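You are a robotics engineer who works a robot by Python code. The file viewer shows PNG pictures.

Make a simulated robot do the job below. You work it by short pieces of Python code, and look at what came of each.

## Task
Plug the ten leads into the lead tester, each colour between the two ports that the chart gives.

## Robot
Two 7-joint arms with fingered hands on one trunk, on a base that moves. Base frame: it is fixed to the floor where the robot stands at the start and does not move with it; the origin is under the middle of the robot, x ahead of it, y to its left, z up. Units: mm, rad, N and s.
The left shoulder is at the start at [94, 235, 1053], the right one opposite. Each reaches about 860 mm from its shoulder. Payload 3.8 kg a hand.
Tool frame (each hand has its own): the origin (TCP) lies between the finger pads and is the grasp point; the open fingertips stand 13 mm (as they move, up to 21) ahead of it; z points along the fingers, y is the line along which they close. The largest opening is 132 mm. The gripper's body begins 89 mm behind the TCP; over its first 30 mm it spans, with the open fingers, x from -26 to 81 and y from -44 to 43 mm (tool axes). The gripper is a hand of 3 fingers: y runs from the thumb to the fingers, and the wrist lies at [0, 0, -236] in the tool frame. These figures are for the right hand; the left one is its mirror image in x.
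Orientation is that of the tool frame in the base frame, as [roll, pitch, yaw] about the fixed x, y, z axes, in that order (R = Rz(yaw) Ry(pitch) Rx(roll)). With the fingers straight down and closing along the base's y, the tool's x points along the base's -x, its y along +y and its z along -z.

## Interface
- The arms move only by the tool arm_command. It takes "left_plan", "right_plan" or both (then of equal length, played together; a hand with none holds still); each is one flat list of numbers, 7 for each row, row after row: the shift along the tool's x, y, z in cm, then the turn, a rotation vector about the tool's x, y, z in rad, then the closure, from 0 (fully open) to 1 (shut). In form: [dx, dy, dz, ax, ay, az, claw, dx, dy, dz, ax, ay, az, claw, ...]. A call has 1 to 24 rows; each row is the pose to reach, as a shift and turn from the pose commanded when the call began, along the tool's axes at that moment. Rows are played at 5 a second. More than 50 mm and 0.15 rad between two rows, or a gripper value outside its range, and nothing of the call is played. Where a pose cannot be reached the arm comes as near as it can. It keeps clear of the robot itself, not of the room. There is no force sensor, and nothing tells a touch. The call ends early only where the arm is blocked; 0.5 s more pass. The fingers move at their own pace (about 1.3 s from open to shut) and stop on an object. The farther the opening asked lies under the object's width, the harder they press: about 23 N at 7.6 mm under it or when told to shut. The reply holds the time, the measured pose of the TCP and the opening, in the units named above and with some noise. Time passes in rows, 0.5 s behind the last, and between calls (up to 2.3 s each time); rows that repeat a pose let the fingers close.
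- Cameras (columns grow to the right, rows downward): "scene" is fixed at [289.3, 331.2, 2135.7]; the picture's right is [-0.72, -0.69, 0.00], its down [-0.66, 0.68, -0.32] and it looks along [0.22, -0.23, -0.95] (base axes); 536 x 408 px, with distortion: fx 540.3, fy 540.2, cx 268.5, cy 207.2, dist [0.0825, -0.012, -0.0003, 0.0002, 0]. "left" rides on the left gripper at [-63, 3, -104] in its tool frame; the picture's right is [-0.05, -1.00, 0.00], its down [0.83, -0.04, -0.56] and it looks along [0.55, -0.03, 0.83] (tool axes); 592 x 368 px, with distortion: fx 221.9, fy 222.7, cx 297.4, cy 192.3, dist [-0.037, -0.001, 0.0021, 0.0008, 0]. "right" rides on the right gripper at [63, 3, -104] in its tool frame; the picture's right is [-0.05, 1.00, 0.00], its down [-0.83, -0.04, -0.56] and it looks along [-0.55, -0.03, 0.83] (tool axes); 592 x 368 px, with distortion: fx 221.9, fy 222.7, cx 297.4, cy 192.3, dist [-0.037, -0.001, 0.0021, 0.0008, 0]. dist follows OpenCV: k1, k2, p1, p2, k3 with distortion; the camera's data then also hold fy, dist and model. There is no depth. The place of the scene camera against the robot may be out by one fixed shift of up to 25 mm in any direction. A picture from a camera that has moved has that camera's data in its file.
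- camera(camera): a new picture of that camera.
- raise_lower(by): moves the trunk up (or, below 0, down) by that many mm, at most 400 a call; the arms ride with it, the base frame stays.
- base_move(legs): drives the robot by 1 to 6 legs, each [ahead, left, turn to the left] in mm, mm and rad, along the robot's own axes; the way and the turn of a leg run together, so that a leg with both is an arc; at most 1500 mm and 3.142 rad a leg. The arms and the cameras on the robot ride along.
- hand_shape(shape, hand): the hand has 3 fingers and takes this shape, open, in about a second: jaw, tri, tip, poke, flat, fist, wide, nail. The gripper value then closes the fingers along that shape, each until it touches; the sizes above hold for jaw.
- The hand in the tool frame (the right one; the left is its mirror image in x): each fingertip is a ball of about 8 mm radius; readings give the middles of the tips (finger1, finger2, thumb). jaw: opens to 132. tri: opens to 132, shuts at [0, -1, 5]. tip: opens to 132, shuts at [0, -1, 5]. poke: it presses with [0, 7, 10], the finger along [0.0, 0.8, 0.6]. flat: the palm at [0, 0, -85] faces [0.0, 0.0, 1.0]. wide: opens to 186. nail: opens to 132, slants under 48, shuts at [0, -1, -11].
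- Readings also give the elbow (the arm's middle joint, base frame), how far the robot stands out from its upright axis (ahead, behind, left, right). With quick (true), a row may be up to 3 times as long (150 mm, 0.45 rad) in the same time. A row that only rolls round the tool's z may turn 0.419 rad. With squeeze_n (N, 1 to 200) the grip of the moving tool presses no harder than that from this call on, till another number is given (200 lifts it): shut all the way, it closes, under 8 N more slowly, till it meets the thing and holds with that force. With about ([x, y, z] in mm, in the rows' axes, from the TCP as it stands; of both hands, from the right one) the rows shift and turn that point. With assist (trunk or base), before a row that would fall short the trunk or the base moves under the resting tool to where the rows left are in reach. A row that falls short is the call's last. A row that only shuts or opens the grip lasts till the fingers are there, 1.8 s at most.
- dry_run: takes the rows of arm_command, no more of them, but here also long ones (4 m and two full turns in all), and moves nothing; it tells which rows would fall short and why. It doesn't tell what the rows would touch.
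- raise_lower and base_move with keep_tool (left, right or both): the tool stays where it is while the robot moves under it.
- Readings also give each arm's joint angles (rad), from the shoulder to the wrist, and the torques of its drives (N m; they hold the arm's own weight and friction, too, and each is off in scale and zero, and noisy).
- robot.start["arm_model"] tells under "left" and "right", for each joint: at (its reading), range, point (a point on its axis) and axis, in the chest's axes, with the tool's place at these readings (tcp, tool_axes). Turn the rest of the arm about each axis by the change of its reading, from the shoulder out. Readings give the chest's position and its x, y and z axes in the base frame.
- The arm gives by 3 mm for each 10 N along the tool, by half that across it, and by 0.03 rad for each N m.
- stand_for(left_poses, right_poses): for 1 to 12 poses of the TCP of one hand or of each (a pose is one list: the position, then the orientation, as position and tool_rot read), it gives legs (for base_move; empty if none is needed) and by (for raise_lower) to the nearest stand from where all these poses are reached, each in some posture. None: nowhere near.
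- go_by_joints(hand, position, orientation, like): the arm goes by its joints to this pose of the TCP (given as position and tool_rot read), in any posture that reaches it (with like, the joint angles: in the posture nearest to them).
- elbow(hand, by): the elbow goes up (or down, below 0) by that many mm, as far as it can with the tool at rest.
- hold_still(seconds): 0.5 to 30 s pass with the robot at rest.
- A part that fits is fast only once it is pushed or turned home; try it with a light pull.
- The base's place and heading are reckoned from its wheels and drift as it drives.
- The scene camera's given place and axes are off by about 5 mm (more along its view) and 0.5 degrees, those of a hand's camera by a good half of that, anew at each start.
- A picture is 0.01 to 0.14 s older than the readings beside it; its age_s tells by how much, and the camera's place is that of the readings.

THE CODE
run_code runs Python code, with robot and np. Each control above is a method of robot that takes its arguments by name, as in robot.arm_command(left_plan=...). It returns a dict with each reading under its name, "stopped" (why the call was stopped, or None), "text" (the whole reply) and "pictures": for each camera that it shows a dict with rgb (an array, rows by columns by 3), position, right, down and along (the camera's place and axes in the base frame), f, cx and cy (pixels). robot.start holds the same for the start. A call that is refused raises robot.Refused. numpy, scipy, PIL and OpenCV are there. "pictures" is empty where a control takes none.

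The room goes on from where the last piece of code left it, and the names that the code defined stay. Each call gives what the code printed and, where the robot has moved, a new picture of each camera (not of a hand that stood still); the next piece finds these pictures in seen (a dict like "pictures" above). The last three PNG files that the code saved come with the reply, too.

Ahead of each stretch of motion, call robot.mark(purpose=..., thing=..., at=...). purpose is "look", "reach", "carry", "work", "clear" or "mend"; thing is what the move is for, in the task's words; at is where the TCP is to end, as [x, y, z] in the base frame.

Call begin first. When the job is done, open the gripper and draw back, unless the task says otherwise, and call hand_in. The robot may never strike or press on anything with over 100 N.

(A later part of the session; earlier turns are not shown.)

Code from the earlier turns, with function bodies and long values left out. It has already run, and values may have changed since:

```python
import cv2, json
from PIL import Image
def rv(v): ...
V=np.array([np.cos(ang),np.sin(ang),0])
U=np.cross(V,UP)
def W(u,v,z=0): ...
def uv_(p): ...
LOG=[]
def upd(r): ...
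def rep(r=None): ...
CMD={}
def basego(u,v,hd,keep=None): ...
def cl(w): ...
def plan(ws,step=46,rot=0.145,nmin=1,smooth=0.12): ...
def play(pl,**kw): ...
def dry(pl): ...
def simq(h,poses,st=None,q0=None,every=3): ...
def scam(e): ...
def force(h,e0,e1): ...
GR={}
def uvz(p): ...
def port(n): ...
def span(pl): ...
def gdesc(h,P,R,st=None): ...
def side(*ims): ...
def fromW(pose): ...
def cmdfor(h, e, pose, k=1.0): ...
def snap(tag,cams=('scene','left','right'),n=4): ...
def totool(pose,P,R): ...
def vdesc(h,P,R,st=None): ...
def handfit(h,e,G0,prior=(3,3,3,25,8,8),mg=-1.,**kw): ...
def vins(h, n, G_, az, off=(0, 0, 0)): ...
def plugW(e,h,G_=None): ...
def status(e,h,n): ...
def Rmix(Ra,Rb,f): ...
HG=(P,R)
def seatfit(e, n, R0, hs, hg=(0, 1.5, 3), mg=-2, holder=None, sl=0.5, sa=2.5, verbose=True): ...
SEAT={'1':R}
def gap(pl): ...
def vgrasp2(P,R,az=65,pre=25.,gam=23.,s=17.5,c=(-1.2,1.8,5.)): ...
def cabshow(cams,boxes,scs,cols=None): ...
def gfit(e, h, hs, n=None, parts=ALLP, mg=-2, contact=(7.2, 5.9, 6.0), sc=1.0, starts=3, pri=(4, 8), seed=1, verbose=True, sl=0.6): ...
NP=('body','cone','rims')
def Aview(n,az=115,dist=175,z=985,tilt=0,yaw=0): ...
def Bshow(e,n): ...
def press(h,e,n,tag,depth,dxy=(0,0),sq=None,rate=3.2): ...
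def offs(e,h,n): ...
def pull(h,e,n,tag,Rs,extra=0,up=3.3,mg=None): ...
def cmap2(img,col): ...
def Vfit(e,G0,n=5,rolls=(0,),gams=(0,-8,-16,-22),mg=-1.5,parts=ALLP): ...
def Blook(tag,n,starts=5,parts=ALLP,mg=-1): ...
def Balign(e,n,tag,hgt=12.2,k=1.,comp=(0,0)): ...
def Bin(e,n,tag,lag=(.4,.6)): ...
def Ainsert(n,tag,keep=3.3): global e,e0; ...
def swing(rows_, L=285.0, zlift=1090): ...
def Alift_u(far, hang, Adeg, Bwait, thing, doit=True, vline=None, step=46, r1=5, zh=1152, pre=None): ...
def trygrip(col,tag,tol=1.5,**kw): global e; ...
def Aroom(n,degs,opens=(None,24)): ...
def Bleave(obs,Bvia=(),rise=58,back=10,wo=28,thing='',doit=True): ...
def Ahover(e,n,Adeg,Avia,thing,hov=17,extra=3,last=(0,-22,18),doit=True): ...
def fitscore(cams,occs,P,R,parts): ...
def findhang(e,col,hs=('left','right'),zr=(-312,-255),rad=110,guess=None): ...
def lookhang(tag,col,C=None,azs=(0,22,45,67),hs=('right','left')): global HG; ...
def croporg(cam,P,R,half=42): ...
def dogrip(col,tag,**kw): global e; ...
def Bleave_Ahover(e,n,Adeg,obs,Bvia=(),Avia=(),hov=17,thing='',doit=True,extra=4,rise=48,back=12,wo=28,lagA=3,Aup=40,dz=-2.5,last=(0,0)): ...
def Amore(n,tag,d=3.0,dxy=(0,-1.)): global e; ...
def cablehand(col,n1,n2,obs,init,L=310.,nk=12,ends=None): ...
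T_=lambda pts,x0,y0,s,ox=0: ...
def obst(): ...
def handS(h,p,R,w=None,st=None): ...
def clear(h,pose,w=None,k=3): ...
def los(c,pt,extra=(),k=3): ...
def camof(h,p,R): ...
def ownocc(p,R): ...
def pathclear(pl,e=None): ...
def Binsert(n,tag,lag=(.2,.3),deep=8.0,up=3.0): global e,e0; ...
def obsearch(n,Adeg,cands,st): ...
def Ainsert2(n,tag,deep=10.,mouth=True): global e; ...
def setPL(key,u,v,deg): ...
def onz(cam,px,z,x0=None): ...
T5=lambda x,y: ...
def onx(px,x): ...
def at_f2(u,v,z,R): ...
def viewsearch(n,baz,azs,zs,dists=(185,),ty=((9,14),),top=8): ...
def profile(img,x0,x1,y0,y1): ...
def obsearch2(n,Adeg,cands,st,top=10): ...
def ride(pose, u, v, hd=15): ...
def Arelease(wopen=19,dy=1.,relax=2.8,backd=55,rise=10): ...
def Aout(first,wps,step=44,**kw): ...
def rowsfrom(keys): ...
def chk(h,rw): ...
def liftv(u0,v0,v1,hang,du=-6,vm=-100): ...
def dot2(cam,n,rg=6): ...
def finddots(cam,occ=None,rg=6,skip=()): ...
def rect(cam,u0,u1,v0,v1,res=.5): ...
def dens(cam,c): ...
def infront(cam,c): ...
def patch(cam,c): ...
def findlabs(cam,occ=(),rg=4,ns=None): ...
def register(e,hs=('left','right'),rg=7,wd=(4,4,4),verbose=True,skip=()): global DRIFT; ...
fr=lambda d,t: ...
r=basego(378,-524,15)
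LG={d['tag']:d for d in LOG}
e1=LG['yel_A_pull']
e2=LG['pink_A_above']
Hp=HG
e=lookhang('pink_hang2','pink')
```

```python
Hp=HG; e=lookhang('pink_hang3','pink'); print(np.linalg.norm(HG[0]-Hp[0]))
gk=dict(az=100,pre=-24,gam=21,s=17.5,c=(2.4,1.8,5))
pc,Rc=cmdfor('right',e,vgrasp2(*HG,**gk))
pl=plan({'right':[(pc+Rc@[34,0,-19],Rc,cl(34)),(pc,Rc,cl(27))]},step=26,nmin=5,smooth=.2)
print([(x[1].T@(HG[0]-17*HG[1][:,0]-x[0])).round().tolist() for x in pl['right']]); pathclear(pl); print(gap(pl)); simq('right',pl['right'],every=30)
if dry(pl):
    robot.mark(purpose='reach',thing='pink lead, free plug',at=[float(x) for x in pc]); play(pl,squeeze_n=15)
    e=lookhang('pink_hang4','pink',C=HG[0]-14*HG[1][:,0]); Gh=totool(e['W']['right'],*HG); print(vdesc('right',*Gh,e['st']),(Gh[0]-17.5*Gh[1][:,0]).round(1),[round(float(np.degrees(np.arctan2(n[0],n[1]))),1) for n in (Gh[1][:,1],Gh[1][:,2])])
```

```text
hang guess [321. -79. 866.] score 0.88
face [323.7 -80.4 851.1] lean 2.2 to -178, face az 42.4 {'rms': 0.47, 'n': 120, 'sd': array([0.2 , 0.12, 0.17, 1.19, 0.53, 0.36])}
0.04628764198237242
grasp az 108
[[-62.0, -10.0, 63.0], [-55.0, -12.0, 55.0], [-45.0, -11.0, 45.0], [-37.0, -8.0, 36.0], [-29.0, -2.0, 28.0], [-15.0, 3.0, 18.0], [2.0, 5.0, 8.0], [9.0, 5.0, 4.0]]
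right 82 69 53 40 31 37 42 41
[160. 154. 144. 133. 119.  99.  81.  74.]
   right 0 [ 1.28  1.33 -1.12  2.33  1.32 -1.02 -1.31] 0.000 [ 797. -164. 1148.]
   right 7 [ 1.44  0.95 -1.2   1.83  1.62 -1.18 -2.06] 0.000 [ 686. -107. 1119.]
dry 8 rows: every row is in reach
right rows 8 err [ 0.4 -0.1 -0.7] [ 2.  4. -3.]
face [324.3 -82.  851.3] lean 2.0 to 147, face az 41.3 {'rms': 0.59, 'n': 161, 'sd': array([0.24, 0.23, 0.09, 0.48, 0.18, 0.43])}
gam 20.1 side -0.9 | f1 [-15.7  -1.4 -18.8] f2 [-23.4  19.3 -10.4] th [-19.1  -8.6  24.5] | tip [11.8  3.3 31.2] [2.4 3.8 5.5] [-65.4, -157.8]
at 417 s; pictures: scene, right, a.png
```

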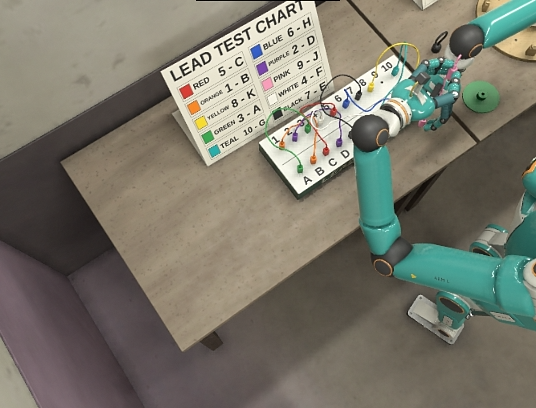

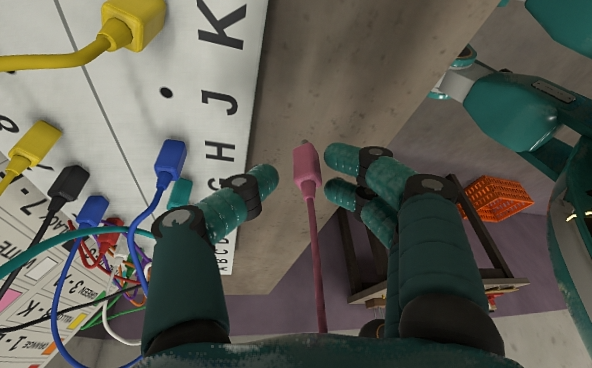

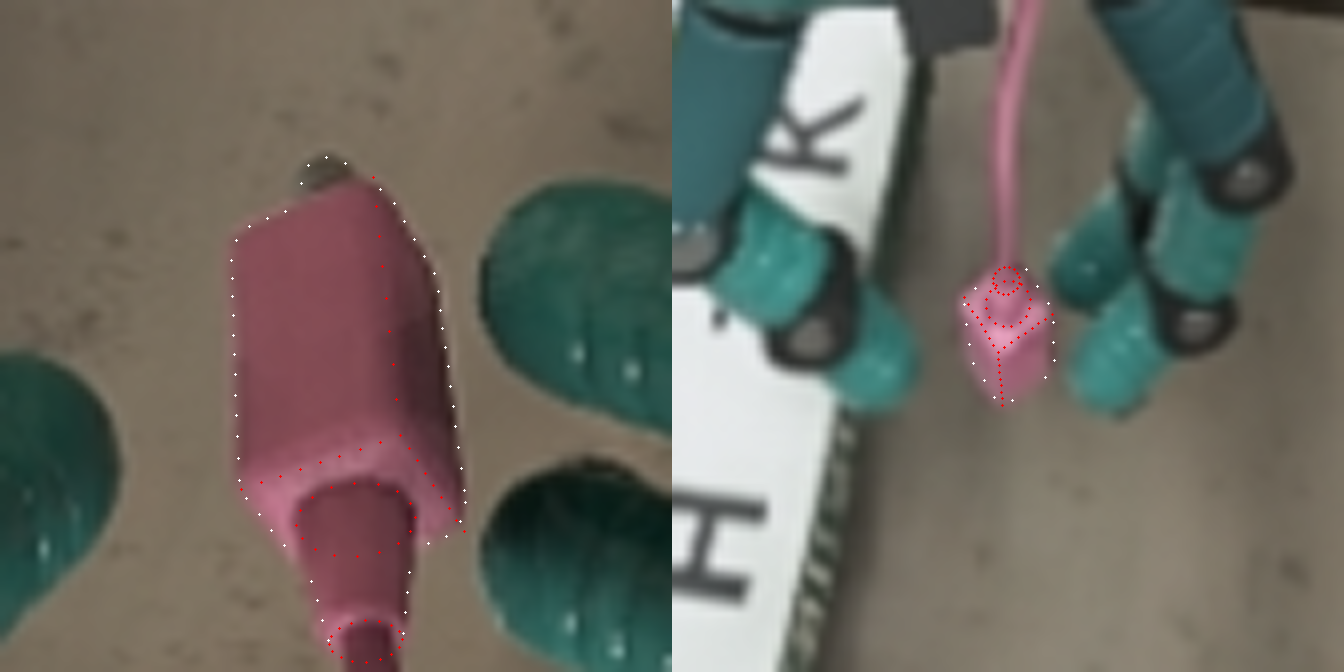

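```python
p0,Rc=CMD['right']; pc=p0+Rc@[0,1.8,.3]
play({'right':[(pc,Rc,cl(22)),(pc,Rc,1.),(pc,Rc,1.)]},squeeze_n=15)
e=snap('pink_B_grip'); register(e,verbose=False); print(e['st']['right_fingertips'])
im=Vfit(e,totool(e['W']['right'],*HG),rolls=(0,-10),gams=(-2,-8,-14)); im2=gfit(e,'right',('right',),mg=-1); Image.fromarray(im2).save('a.png')
```

```text
right rows 3 err [ 0.9 -0.4 -1.6] [ 2.  2. -3.]
[[11.2, 11.6, 6.3], [-11.4, 6.1, 3.8], [0.0, -11.6, 3.8]]
mono gam 11.1 side -8.2 | f1 [-14.3  -2.  -11.3] f2 [-20.3  14.7   3.9] th [-15.6  -2.9  14.5] | tip [ 8.9 -1.  29.7] [0.77, 0.77, 0.6, 0.57, 0.56]
gfit ('right',) gam 12.4 side -7.8 | f1 [-16.3  -2.7 -12. ] f2 [-22.8  12.8   4.3] th [-18.   -5.5  13.7] | tip [ 8.3 -0.9 32.2] sd [5.1 5.9 6.9] score [0.79, 0.79, 0.79] spread [0.  0.  0.1]
at 419 s; pictures: scene, right, a.png
```

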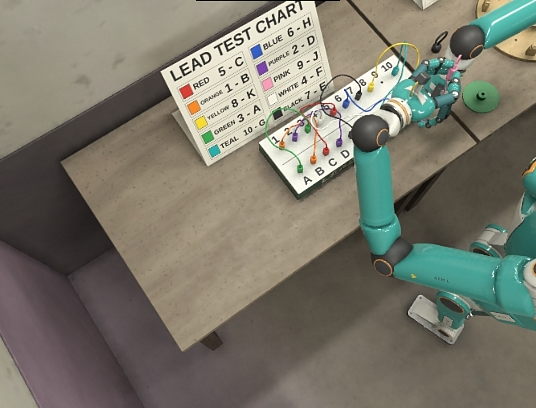

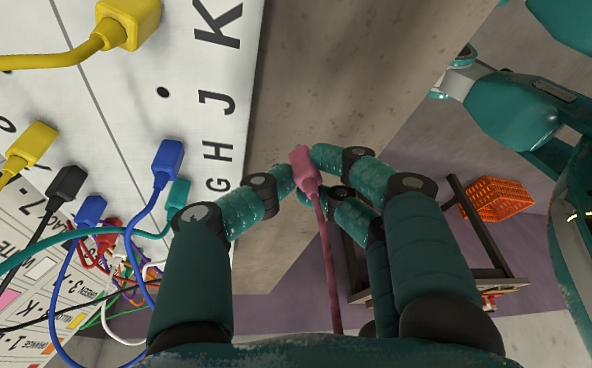

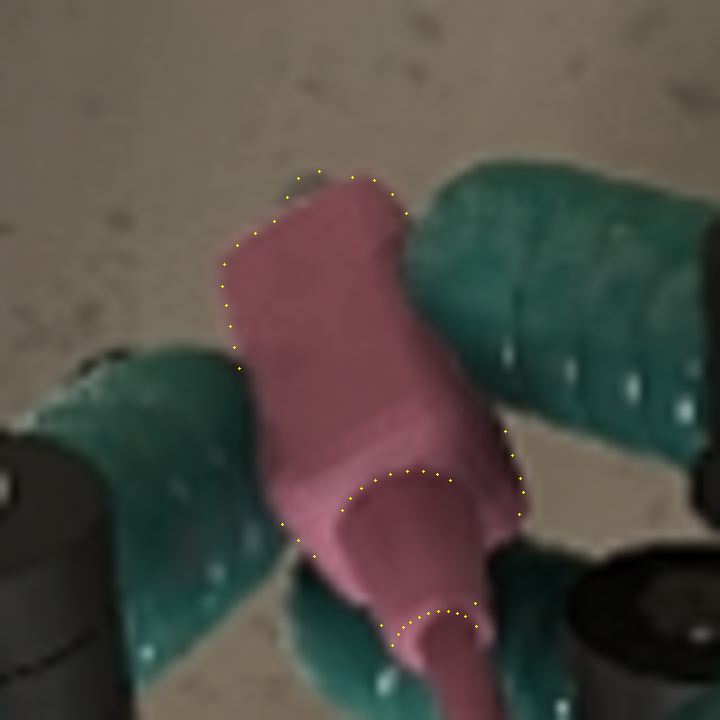

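```python
GR['left'],im=handfit('left',e,GR['left'],mg=-2,prior=(2,2,2,6,4,4),spread=(1,1,1,3,2,2),n=6); print(gdesc('left',*GR['left'],e['st']),GR['left'][0].round(1)); Image.fromarray(im).save('a.png')
viewsearch('9',110,range(160,196,3),(880,890,900),(160,175),ty=((9,-16),(14,-16),(9,-22),(9,14)),top=12)
Aroom('J',(8,6,4,2,0),opens=(None,19))
```

```text
left gam -90.2 side -8.3 | f1 [-34.3  -8.7   3.7] f2 [-11.1 -12.8   4.5] th [-19.5  14.2   5.1] | tip [31.1 -4.6  9.2] {'rms': 0.74, 'n': 137, 'sd': array([0.49, 0.12, 0.74, 0.65, 0.43, 0.13]), 'score': [0.5, 0.47, 0.47, 0.47], 'tipspread': array([0. , 1.6, 2.4, 2.9])}
tilt -0.2 yaw 8.3 roll 1.0 | f1 [-34.3  -8.7   3.7] f2 [-11.1 -12.8   4.5] th [-19.5  14.2   5.1] | tip [31.1 -4.6  9.2] [21.4 -3.2  9.2]
160 880 160 9 14 [279. -67. 880.] [(54.0, 'G')] [(18.0, 'B'), (27.0, 'blue'), (28.0, 'H')]
160 880 175 9 14 [274. -81. 880.] [(67.0, 'G')] [(18.0, 'B'), (25.0, 'H'), (26.0, 'blue')]
160 890 175 9 14 [274. -81. 890.] [(68.0, 'G')] [(18.0, 'B'), (26.0, 'blue'), (28.0, 'H')]
163 880 175 9 14 [283. -84. 880.] [(71.0, 'H')] [(18.0, 'B'), (30.0, 'H'), (32.0, 'blue')]
169 880 160 9 -16 [303. -73. 880.] [(54.0, 'H')] [(18.0, 'B'), (22.0, 'Afing'), (23.0, 'blue')]
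169 880 160 9 -22 [303. -73. 880.] [(54.0, 'H')] [(18.0, 'Afing'), (18.0, 'B'), (18.0, 'blue')]
169 880 175 9 -16 [300. -88. 880.] [(69.0, 'H')] [(18.0, 'B'), (23.0, 'blue'), (24.0, 'H')]
169 880 175 14 -16 [300. -88. 880.] [(70.0, 'H')] [(18.0, 'B'), (24.0, 'blue'), (27.0, 'H')]
169 880 175 9 -22 [300. -88. 880.] [(68.0, 'H')] [(18.0, 'B'), (18.0, 'blue'), (21.0, 'H')]
169 890 175 9 -16 [300. -88. 890.] [(71.0, 'H')] [(18.0, 'B'), (22.0, 'Afing'), (23.0, 'blue')]
172 880 160 9 -16 [311. -75. 880.] [(57.0, 'H')] [(18.0, 'B'), (22.0, 'Afing'), (29.0, 'blue')]
172 880 160 9 -22 [311. -75. 880.] [(56.0, 'H')] [(18.0, 'Afing'), (18.0, 'B'), (25.0, 'blue')]
8 [[41.7, 7.8, 1.3], [36.4, 5.6, -1.6]]
6 [[40.6, 6.6, 2.4], [35.1, 4.3, -0.4]]
4 [[39.5, 5.3, 3.6], [33.9, 3.0, 0.9]]
2 [[38.4, 4.1, 4.7], [32.7, 1.6, 2.1]]
0 [[37.4, 2.8, 5.8], [31.5, 0.2, 3.4]]
at 419 s; pictures: a.png
```

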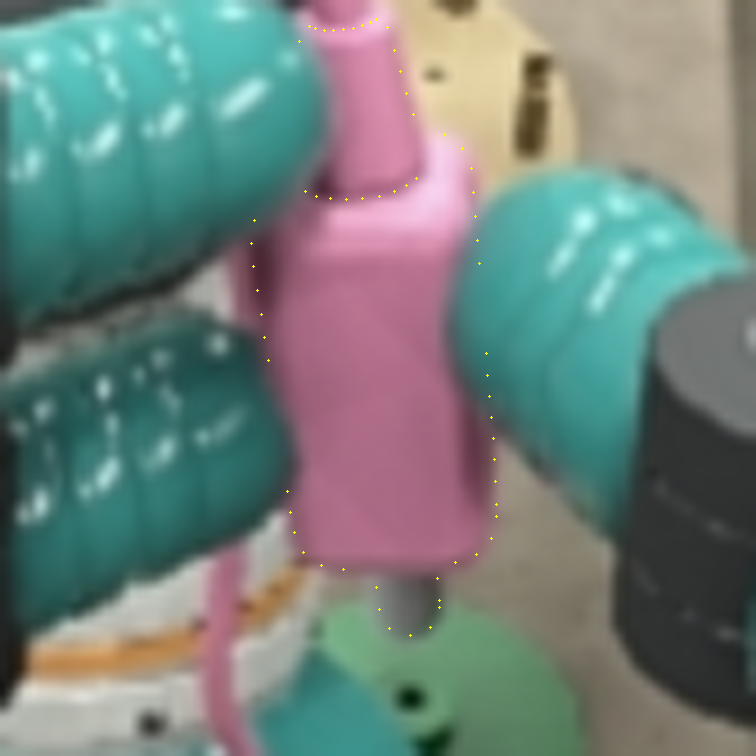

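```python
Bh=cmdfor('right',e,vins('right','9',GR['right'],110,(0,0,18))); Ah=fromW(Aview('9',174,162,886,9,-16))
p0,R0b=CMD['right']; a0,Ra=CMD['left']; u9,v9=uv_(port('9'))
def Bat(u,v,z,f=1.): return Bh[0]+(u-u9)*U+(v-v9)*V+[0,0,z-838.3],Rmix(R0b,Bh[1],f)
rb=rowsfrom([(0,p0,R0b),(1,p0+[0,0,10],R0b),(3,*Bat(326,-76,905,.3)),(5,*Bat(324,-48,975,.6)),(7,*Bat(322,20,1003,.9)),(9,*Bat(324,95,1006)),(10,*Bat(327,118,1000)),(11,*Bat(330,126,980)),(12,*Bat(332,124,952)),(14,*Bat(334,104,895)),(16,*Bat(u9,v9+3,853)),(17,*Bat(u9,v9,842)),(18,*Bh)])
ra=rowsfrom([(0,a0,Ra),(1,a0-6*U,Ra),(3,W(240,-104,1135),Rmix(Ra,Ah[1],.15)),(5,W(215,-104,1108),Rmix(Ra,Ah[1],.32)),(7,W(222,-84,1078),Rmix(Ra,Ah[1],.48)),(9,W(250,-56,1052),Rmix(Ra,Ah[1],.64)),(11,W(272,-48,1022),Rmix(Ra,Ah[1],.77)),(13,W(292,-58,970),Rmix(Ra,Ah[1],.88)),(15,W(305,-70,920),Rmix(Ra,Ah[1],.96)),(17,Ah[0]+[0,0,5],Ah[1]),(18,*Ah)])
pl={'left':ra,'right':rb}; chk('left',ra); chk('right',rb); print('span',span(pl)); print('gap',gap(pl)); pathclear(pl); simq('left',ra,every=4); simq('right',rb,every=3); dry(pl)
```

```text
steps [6, 16, 21, 20, 17, 17, 20, 24, 24, 19, 19, 27, 30, 29, 25, 18, 12, 5] rot max 0.093
steps [10, 23, 31, 39, 37, 35, 39, 40, 36, 24, 22, 28, 31, 30, 26, 20, 11, 4] rot max 0.031
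span [271. 245. 210. 173. 145. 132. 134. 142. 153. 167. 169. 168. 165. 159. 154. 150. 149. 149.]
gap [ 77.  80.  79.  78.  84.  91.  97.  98. 105. 116. 118. 116. 112. 106. 101.  97.  96.  96.]
left 196 190 182 173 160 145 128 112 100 91 81 71 66 69 66 65 63 62
right 48 50 56 67 75 67 46 36 23p-yel 29 25 8yel -14yel -8teal -7teal -15yel -20yel -19yel
   left 0 [ 1.05  0.41 -0.04  1.79  1.83 -1.43  0.95] 0.000 [  -6. -319.  967.]
   left 4 [ 0.77  0.5   0.05  2.08  1.62 -1.27  1.09] 0.000 [ -37. -400.  919.]
   left 8 [ 0.65  0.34 -0.15  2.19  1.01 -1.06  1.31] 0.000 [  14. -424.  878.]
   left 12 [ 0.39  0.1  -0.38  2.22  0.41 -0.89  1.38] 0.000 [ 105. -495.  834.]
   left 16 [ 0.15 -0.01 -0.49  2.1   0.18 -0.61  1.33] 0.000 [ 156. -567.  828.]
   left 17 [ 0.15 -0.01 -0.49  2.09  0.18 -0.6   1.33] 0.000 [ 154. -568.  828.]
   right 0 [ 1.44  0.95 -1.17  1.85  1.63 -1.21 -2.04] 0.000 [ 688. -108. 1119.]
   right 3 [ 1.63  0.94 -1.11  1.73  1.81 -1.44 -2.08] 0.000 [ 663.  -98. 1171.]
   right 6 [ 1.81  0.77 -1.13  1.2   1.86 -1.7  -2.38] 0.000 [ 597.  -91. 1207.]
   right 9 [ 1.99  0.32 -1.26  0.03  1.77 -1.84 -3.  ] 0.040 [ 489. -108. 1219.]
   right 12 [ 1.83  0.37 -1.15  0.22  1.67 -1.72 -3.  ] 0.001 [ 473. -110. 1177.]
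   right 15 [ 1.63  0.55 -1.14  0.74  1.66 -1.58 -2.74] 0.000 [ 547.  -94. 1128.]
   right 17 [ 1.61  0.55 -1.14  0.76  1.66 -1.56 -2.73] 0.000 [ 549.  -95. 1121.]
dry 18 rows: right hand would fall short: row 10, 11, 12 (row 10: the arm is stretched; short by 14.0 mm and 0.0 rad; another posture of the arm reaches the last pose; with assist the robot looks for a place from which the rows are in reach)
left fingertips at the last pose, as now bent (base frame): [[483.0, -400.0, 897.0], [480.0, -397.0, 874.0], [467.0, -419.0, 886.0]]
right fingertips at the last pose, as now bent (base frame): [[619.0, -463.0, 864.0], [625.0, -439.0, 871.0], [640.0, -447.0, 866.0]]
at 419 s; pictures: scene
```

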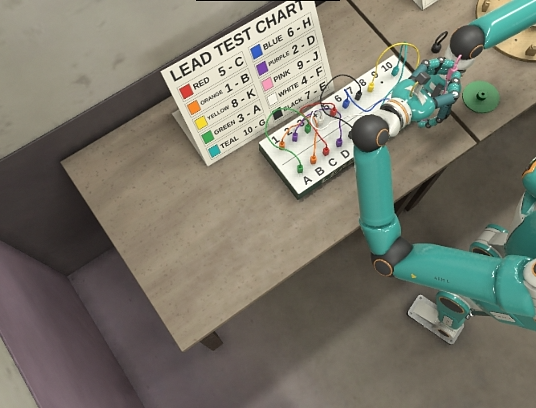

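```python
tipT=GR['right'][0]+9.8*GR['right'][1][:,0]
def Bat(u,v,z,f=1.,lean=0.,daz=0.):
    R=rv(U*np.radians(lean))@rv([0,0,np.radians(daz)])@Rmix(R0b,Bh[1],f); tip=Bh[0]+Bh[1]@tipT+(u-u9)*U+(v-v9)*V+[0,0,z-838.3]; return tip-R@tipT,R
print(uvz(Bat(330,120,990,1,7)[0]+Bat(330,120,990,1,7)[1]@[0,0,-236]).round(),uvz(Bat(330,120,990)[0]+Bat(330,120,990)[1]@[0,0,-236]).round())
rb=rowsfrom([(0,p0,R0b),(1,p0+[0,0,10],R0b),(3,*Bat(326,-76,905,.3,0,-2)),(5,*Bat(324,-48,975,.6,2,-5)),(7,*Bat(324,20,1001,.9,5,-8)),(9,*Bat(326,92,1003,1,8,-9)),(10,*Bat(329,114,997,1,9,-9)),(11,*Bat(331,121,978,1,8,-8)),(12,*Bat(333,120,951,1,7,-7)),(14,*Bat(334,103,895,1,3,-4)),(16,*Bat(u9,v9+3,853,1,0.3,-.5)),(17,*Bat(u9,v9,842)),(18,*Bh)])
pl={'left':ra,'right':rb}; chk('right',rb); print('span',span(pl)); print('gap',gap(pl)); pathclear(pl); simq('right',rb,every=2); dry(pl)
```

```text
[ 355.  139. 1256.] [ 355.  171. 1252.]
steps [10, 23, 32, 39, 37, 34, 38, 37, 33, 22, 21, 27, 29, 29, 25, 20, 11, 4] rot max 0.044
span [271. 246. 212. 174. 146. 132. 133. 137. 145. 156. 158. 158. 158. 155. 152. 150. 149. 149.]
gap [ 77.  82.  84.  81.  85.  86.  91.  93.  95. 104. 105. 105. 105. 102.  99.  97.  96.  96.]
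left 196 190 182 173 160 145 128 112 100 91 81 71 66 69 66 65 63 62
right 48 50 56 68 75 66 43 33 19p-yel 23p-yel 18p-yel -4yel -10yel -10yel -9teal -15yel -20yel -19yel
   right 0 [ 1.44  0.95 -1.17  1.85  1.63 -1.21 -2.04] 0.000 [ 688. -108. 1119.]
   right 2 [ 1.55  0.97 -1.13  1.82  1.73 -1.34 -2.01] 0.000 [ 681. -103. 1151.]
   right 4 [ 1.7   0.94 -1.1   1.69  1.82 -1.5  -2.01] 0.000 [ 658.  -97. 1191.]
   right 6 [ 1.79  0.85 -1.13  1.38  1.8  -1.61 -2.16] 0.000 [ 622.  -93. 1209.]
   right 8 [ 1.85  0.73 -1.17  1.01  1.73 -1.63 -2.4 ] 0.000 [ 581.  -92. 1214.]
   right 10 [ 1.83  0.66 -1.18  0.82  1.71 -1.61 -2.55] 0.000 [ 559.  -92. 1202.]
   right 12 [ 1.75  0.62 -1.2   0.79  1.71 -1.58 -2.62] 0.000 [ 556.  -91. 1173.]
   right 14 [ 1.67  0.59 -1.21  0.79  1.72 -1.55 -2.68] 0.000 [ 555.  -92. 1145.]
   right 16 [ 1.63  0.56 -1.21  0.76  1.72 -1.54 -2.73] 0.000 [ 550.  -94. 1129.]
   right 17 [ 1.63  0.56 -1.22  0.76  1.72 -1.53 -2.73] 0.000 [ 550.  -94. 1127.]
dry 18 rows: every row is in reach
at 419 s; pictures: scene
```

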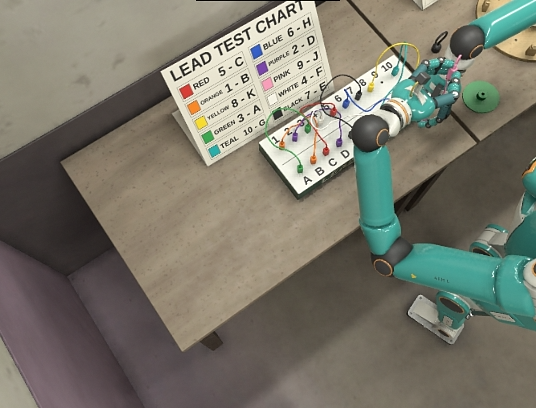

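```python
robot.mark(purpose='carry',thing='pink lead, plug for port 9',at=[float(x) for x in Bh[0]]); play(pl); rep()
e=Blook('pink_B_hover','9'); e0=e
```

```text
left rows 18 err [1.  1.9 1.1] [ 1. -3. -3.]
right rows 18 err [ 0.2 -0.7 -0.1] [ 4. -3.  0.]
left uvz [308.2 -75.5 887.1] w 8.4 q [ 0.14 -0.02 -0.49  2.09  0.19 -0.6   1.31] elb [ 157. -567.  827.]
right uvz [325.   87.9 871.7] w 4.2 q [ 1.62  0.57 -1.21  0.78  1.72 -1.53 -2.73] elb [ 553.  -92. 1127.]
base uv [ 379. -524.] hd 15.2 chest [26.3, -383.7, 1156.5] out [695.0, 280.0, 305.0, 352.0]
drift [-1.84 -6.85 -1.95]
  left ['9'] labels ['9', 'E'] corr [-0.4  0.   0.9  0.2 -0.9 -0.8] res [0.  0.1 0. ]
  right ['9'] labels ['9', '10'] corr [ 0.4 -0.  -0.1  0.2 -0.6  0.5] res [0.3 0.7 0.1]
[[11.2, 11.6, 6.3], [-11.5, 3.3, 3.2], [0.3, -11.2, 2.7]]
port 9 face u,v,z [ 1.6  0.6 18.7] tip [1.6 0.6 8.9] lean 0.4
gfit ('right', 'left') gam 10.9 side -7.8 | f1 [-15.6  -2.2 -11.8] f2 [-21.7  12.5   6.6] th [-18.   -4.5  13.5] | tip [ 8.3 -1.1 31.2] sd [4.9 6.  6.6] score [0.68, 0.66, 0.66, 0.66, 0.65] spread [0.  0.3 0.3 0.4 0.4]
port 9 face u,v,z [ 1.9  1.  19.7] tip [1.7 0.9 9.9] lean 1.5
at 423 s; pictures: scene, right, left, a.png
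```

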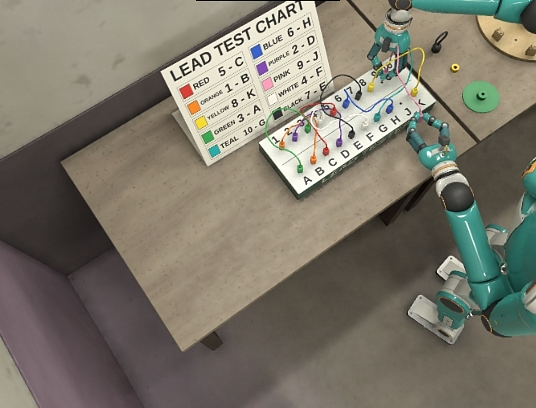

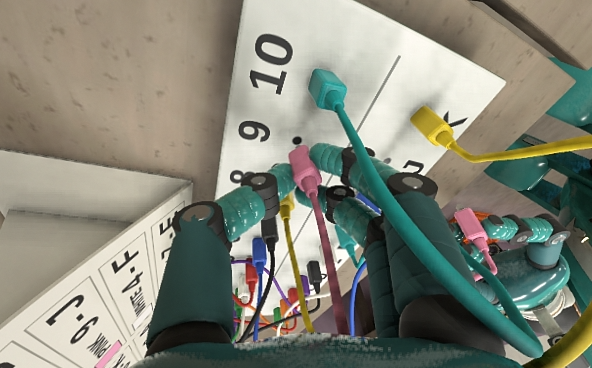

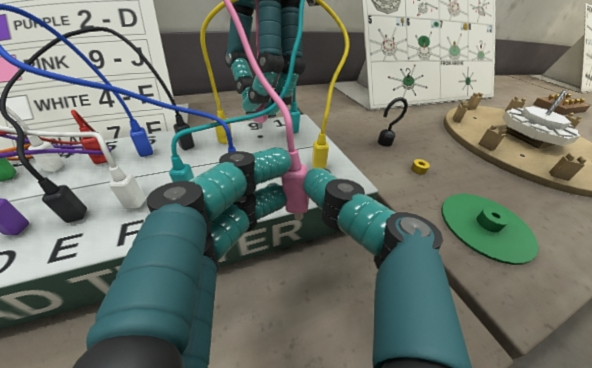

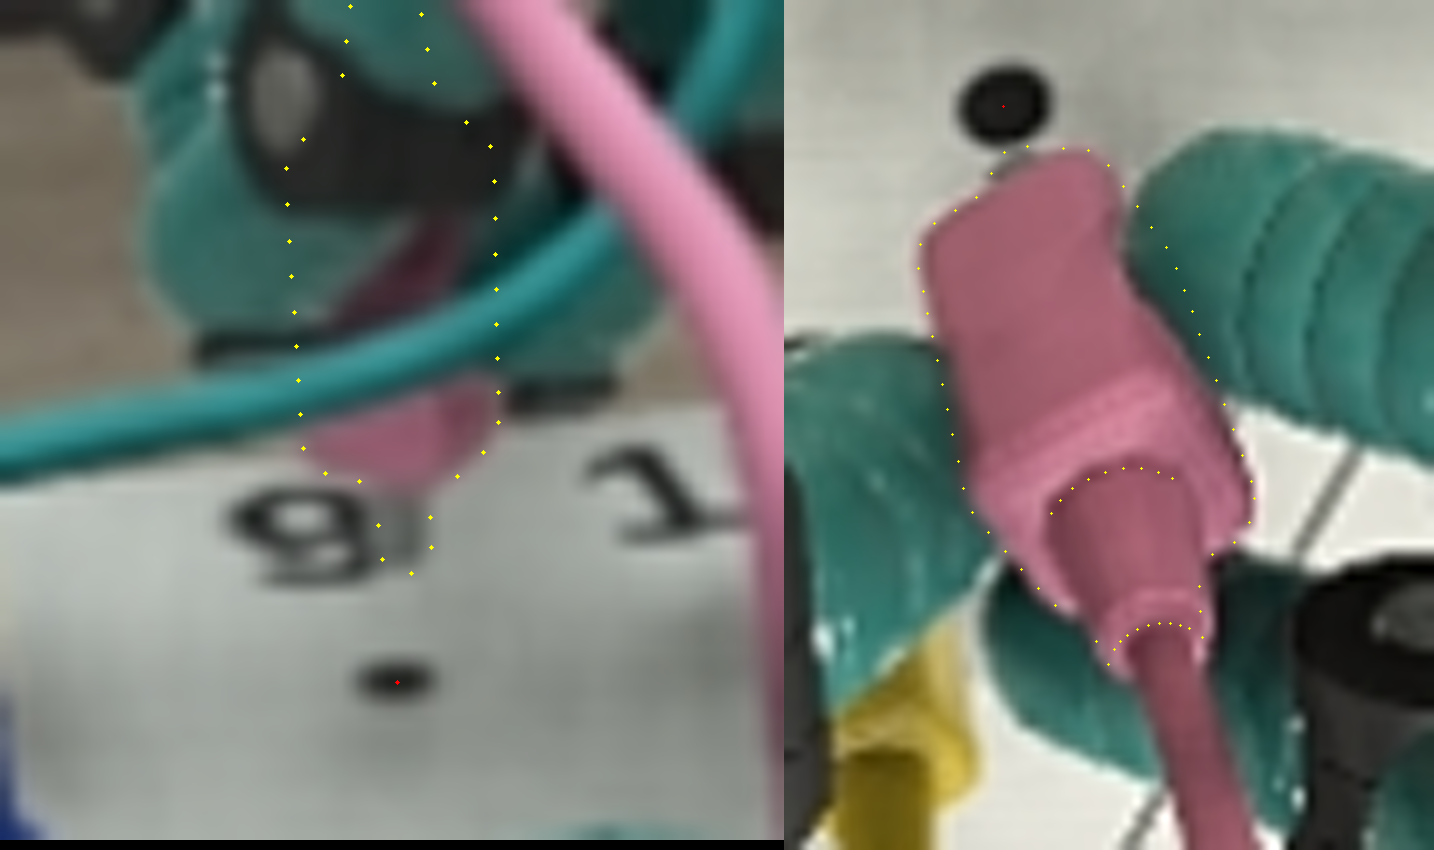

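```python
SKIP={'9'}
robot.mark(purpose='carry',thing='pink lead, plug for port 9',at=[float(x) for x in CMD['right'][0]-[0,0,7]])
e=Balign(e,'9','pink_B_al',k=.7,comp=(.4,.2))
```

```text
right rows 2 err [ 0.3 -1.  -1.3] [3. 5. 2.]
drift [-2.02 -6.61 -0.66]
  left [] labels ['E'] corr [ 0.4 -0.1  0.4  0.4 -0.4 -0.5] res [0.]
  right [] labels ['9', '10'] corr [-0.4  0.1  0.4  0.3 -0.   1.3] res [0.2 0.1]
[[11.2, 11.6, 6.3], [-11.5, 3.3, 3.2], [0.3, -11.2, 2.7]]
port 9 face u,v,z [-0.2 -0.3 11.3] tip [-0.3 -0.4  1.5] lean 0.6
gfit ('right', 'left') gam 9.4 side -8.9 | f1 [-17.4  -3.4 -11.9] f2 [-22.8  11.9   6.3] th [-19.2  -4.9  13.5] | tip [ 7.1 -1.6 32.8] sd [5.  5.4 6.7] score [0.65, 0.65, 0.64] spread [0.  0.1 0.1]
port 9 face u,v,z [-1.4 -0.7  9.9] tip [-1.8 -0.7  0.1] lean 2.1
at 424 s; pictures: scene, right, a.png
```

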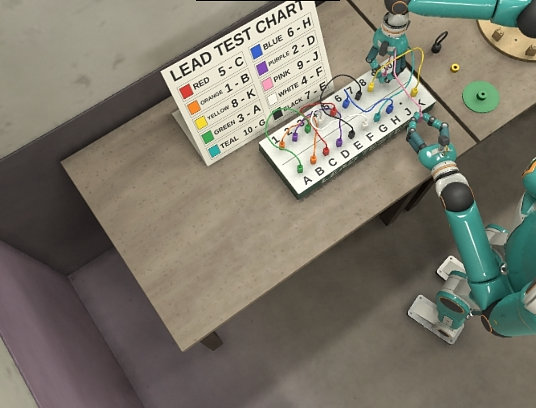

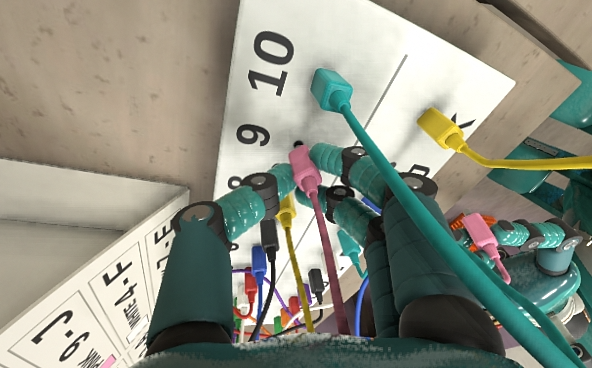

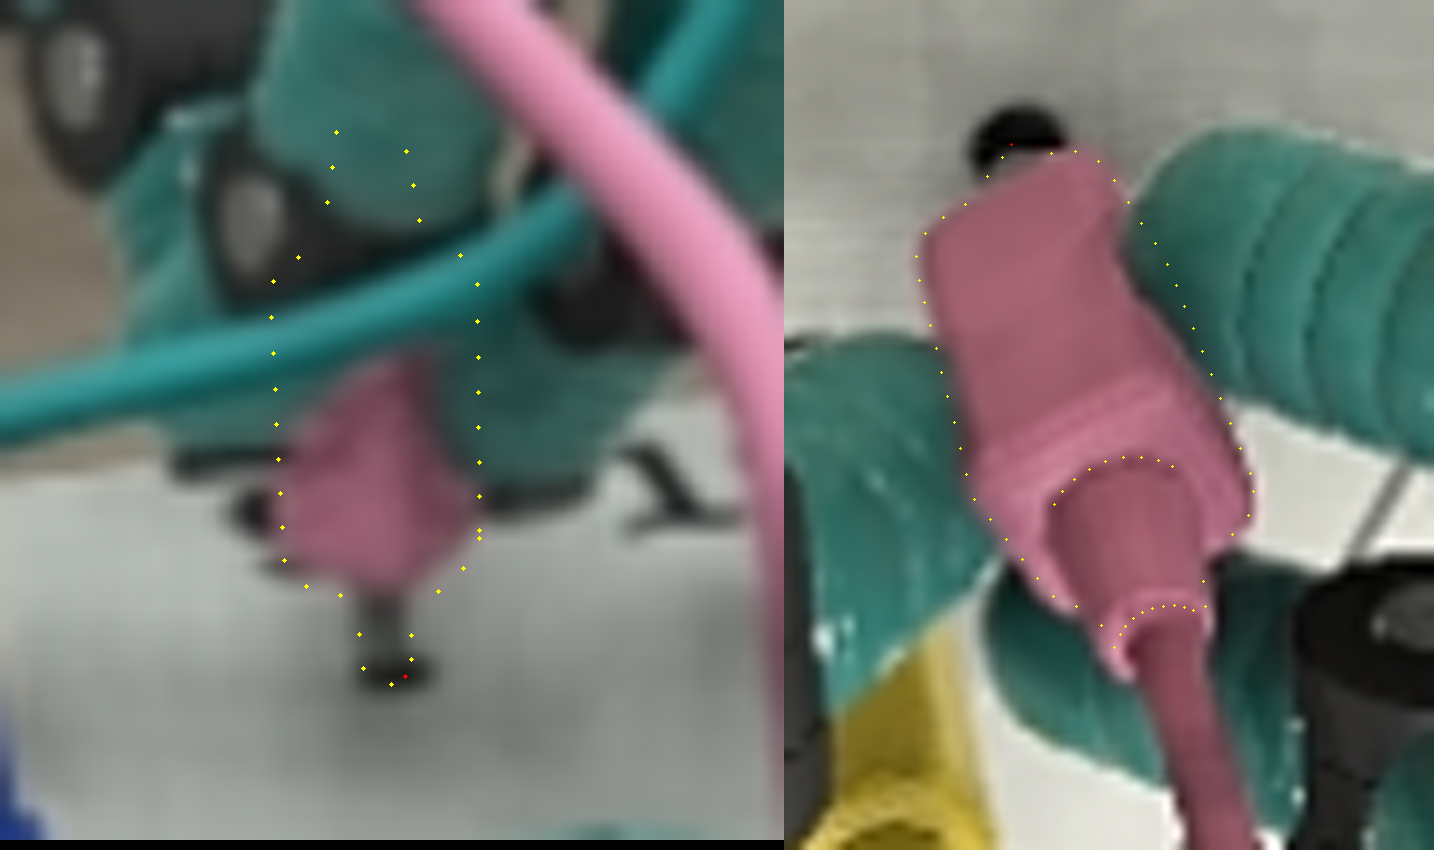

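```python
ea=e; p0,Rc=CMD['right']; d=.7*U
robot.mark(purpose='work',thing='pink plug into port 9',at=[float(x) for x in p0-[0,0,12]])
play({'right':[(p0+d-[0,0,.5],Rc,1.),(p0+d-[0,0,5.2],Rc,1.)]})
e=snap('pink_B_in',('left','right'),n=6); register(e); print('force',force('right',ea,e).round(1),'dz',(e['W']['right'][0][2]-ea['W']['right'][0][2]).round(1)); status(e,'right','9')
gfit(e,'right',('right','left'),parts=NP,mg=-1,starts=3,sc=1.3,pri=(2,5)); status(e,'right','9'); Bshow(e,'9')
```

```text
right rows 2 err [ 1.1 -1.  -0.9] [3. 3. 1.]
drift [-2.14 -6.66  0.17]
  left [] labels ['E'] corr [ 0.4 -0.1  0.5  0.6 -0.6 -0.6] res [0.]
  right [] labels ['9', '10'] corr [-0.5  0.1  1.   0.4 -0.2  1.2] res [0.2 0.1]
force [ 0.1 -0.9  2.7] dz -3.6
port 9 face u,v,z [-0.8 -0.   6.3] tip [-1.1 -0.  -3.5] lean 2.1
gfit ('right', 'left') gam 9.9 side -7.9 | f1 [-15.9  -2.8 -11.5] f2 [-21.7  12.6   6.5] th [-17.3  -3.1  13.2] | tip [ 7.8 -0.9 31.5] sd [4.6 6.1 6.3] score [0.68, 0.68, 0.68] spread [0. 0. 0.]
port 9 face u,v,z [ 0.2 -0.   7.5] tip [-0.  -0.2 -2.3] lean 1.5
at 424 s; pictures: scene, right, a.png
```

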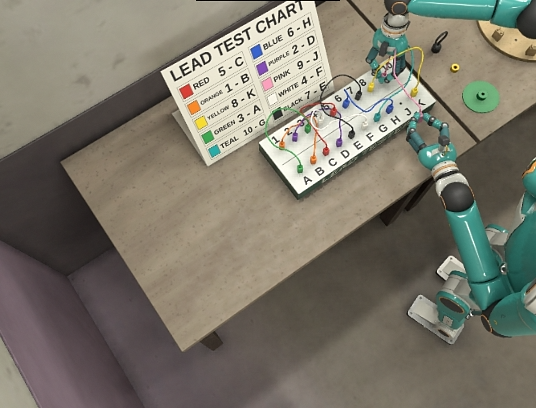

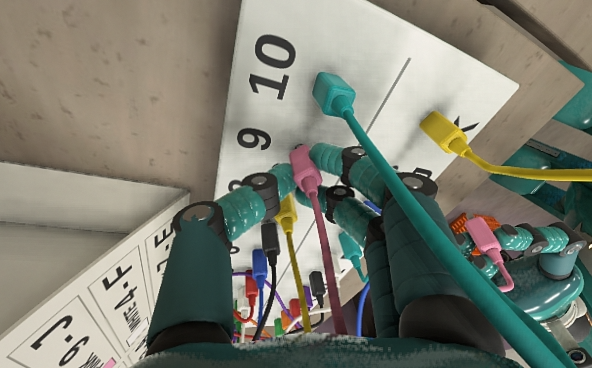

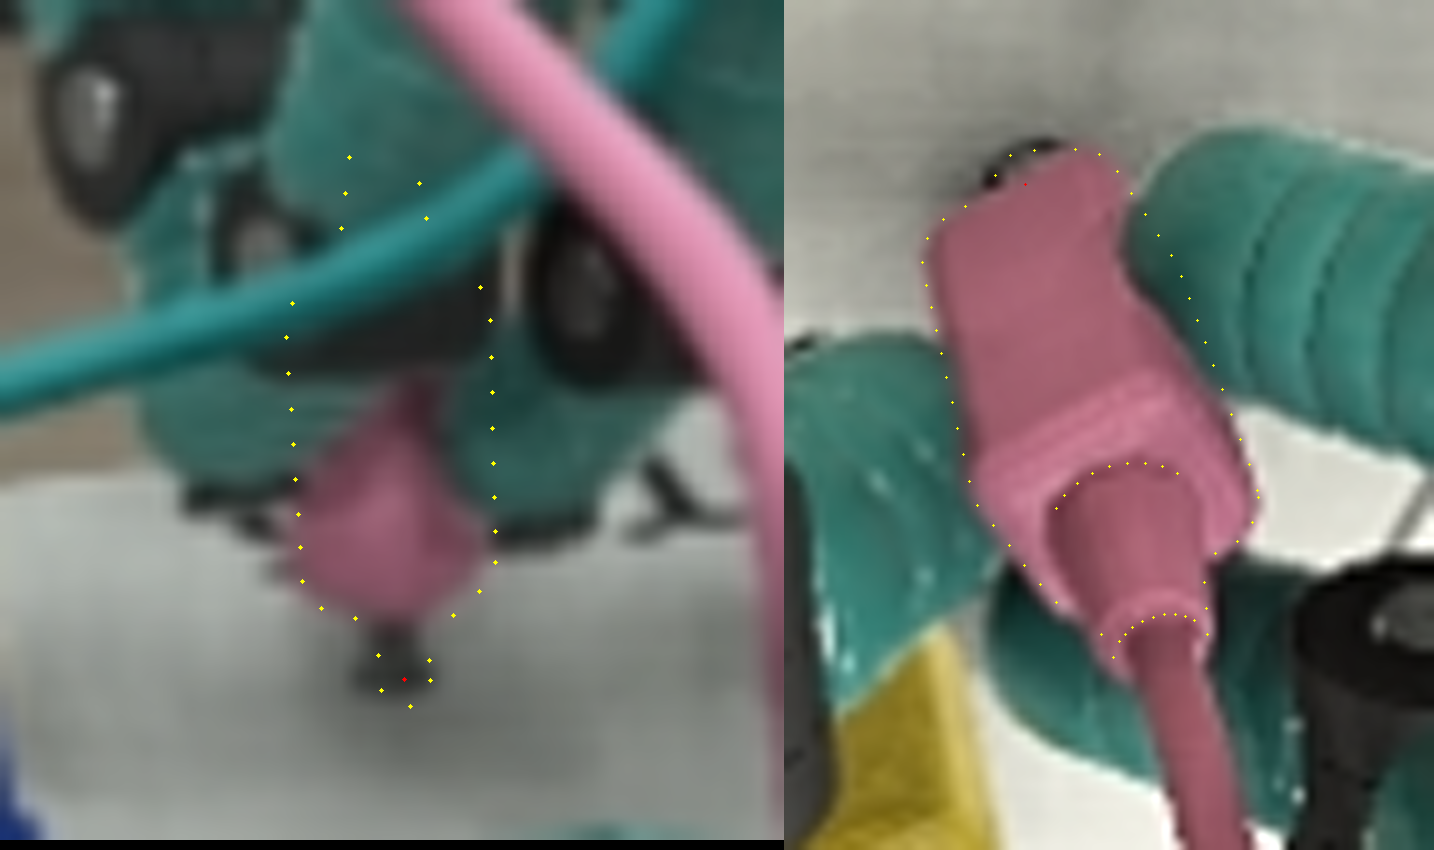

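```python
e0=ea; n='9'; Rs=plugW(e,'right')[1]; ein=e
e=press('right',e,n,'pink_B_press',15.3,(0,0))
P,R,im=seatfit(e,n,Rs,('right','left'),hg=(0,2,4,7),mg=-1); GR['right']=totool(e['W']['right'],P,R); Bshow(e,n); SEAT[n]=R; Image.open('a.png').save('b.png')
if P[2]-port(n)[2]<.8:
    e=pull('right',e,n,'pink_B_pull',R,extra=0,up=3.0,mg=-1)
```

```text
right rows 5 err [-0.1  0.3  5.6] [3. 3. 1.]
pink_B_press cmd z 843.8 z 850.5 force [-1.3 -1.7 10.8] [[10.7, 12.5, 6.0], [-12.8, 2.3, 2.9], [0.0, -9.3, 3.1]]
port 9 face u,v,z [-0.7 -0.2 -2. ] tip [ -0.9  -0.3 -11.8] lean 1.5
seat 9 ('right', 'left') height 0.7 +-0.5 others [np.float64(0.5), np.float64(0.3), np.float64(3.0)] play [ 0.4 -0. ] lean [ 2.5 -0.2] roll -3.7 score 0.67
right rows 2 err [ 0.5 -0.4 -0.9] [1. 4. 2.]
pink_B_pull cmd z 853.5 z 851.9 force [-1.4  0.1 -1.5] w 2.8
port 9 face u,v,z [0.6 0.1 2.2] tip [ 0.2  0.  -7.6] lean 2.4
seat 9 ('right', 'left') height 0.8 +-0.5 others [np.float64(0.7)] play [0.4 0. ] lean [ 2.1 -0.7] roll 0.1 score 0.67
at 427 s; pictures: scene, right, b.png, a.png
```

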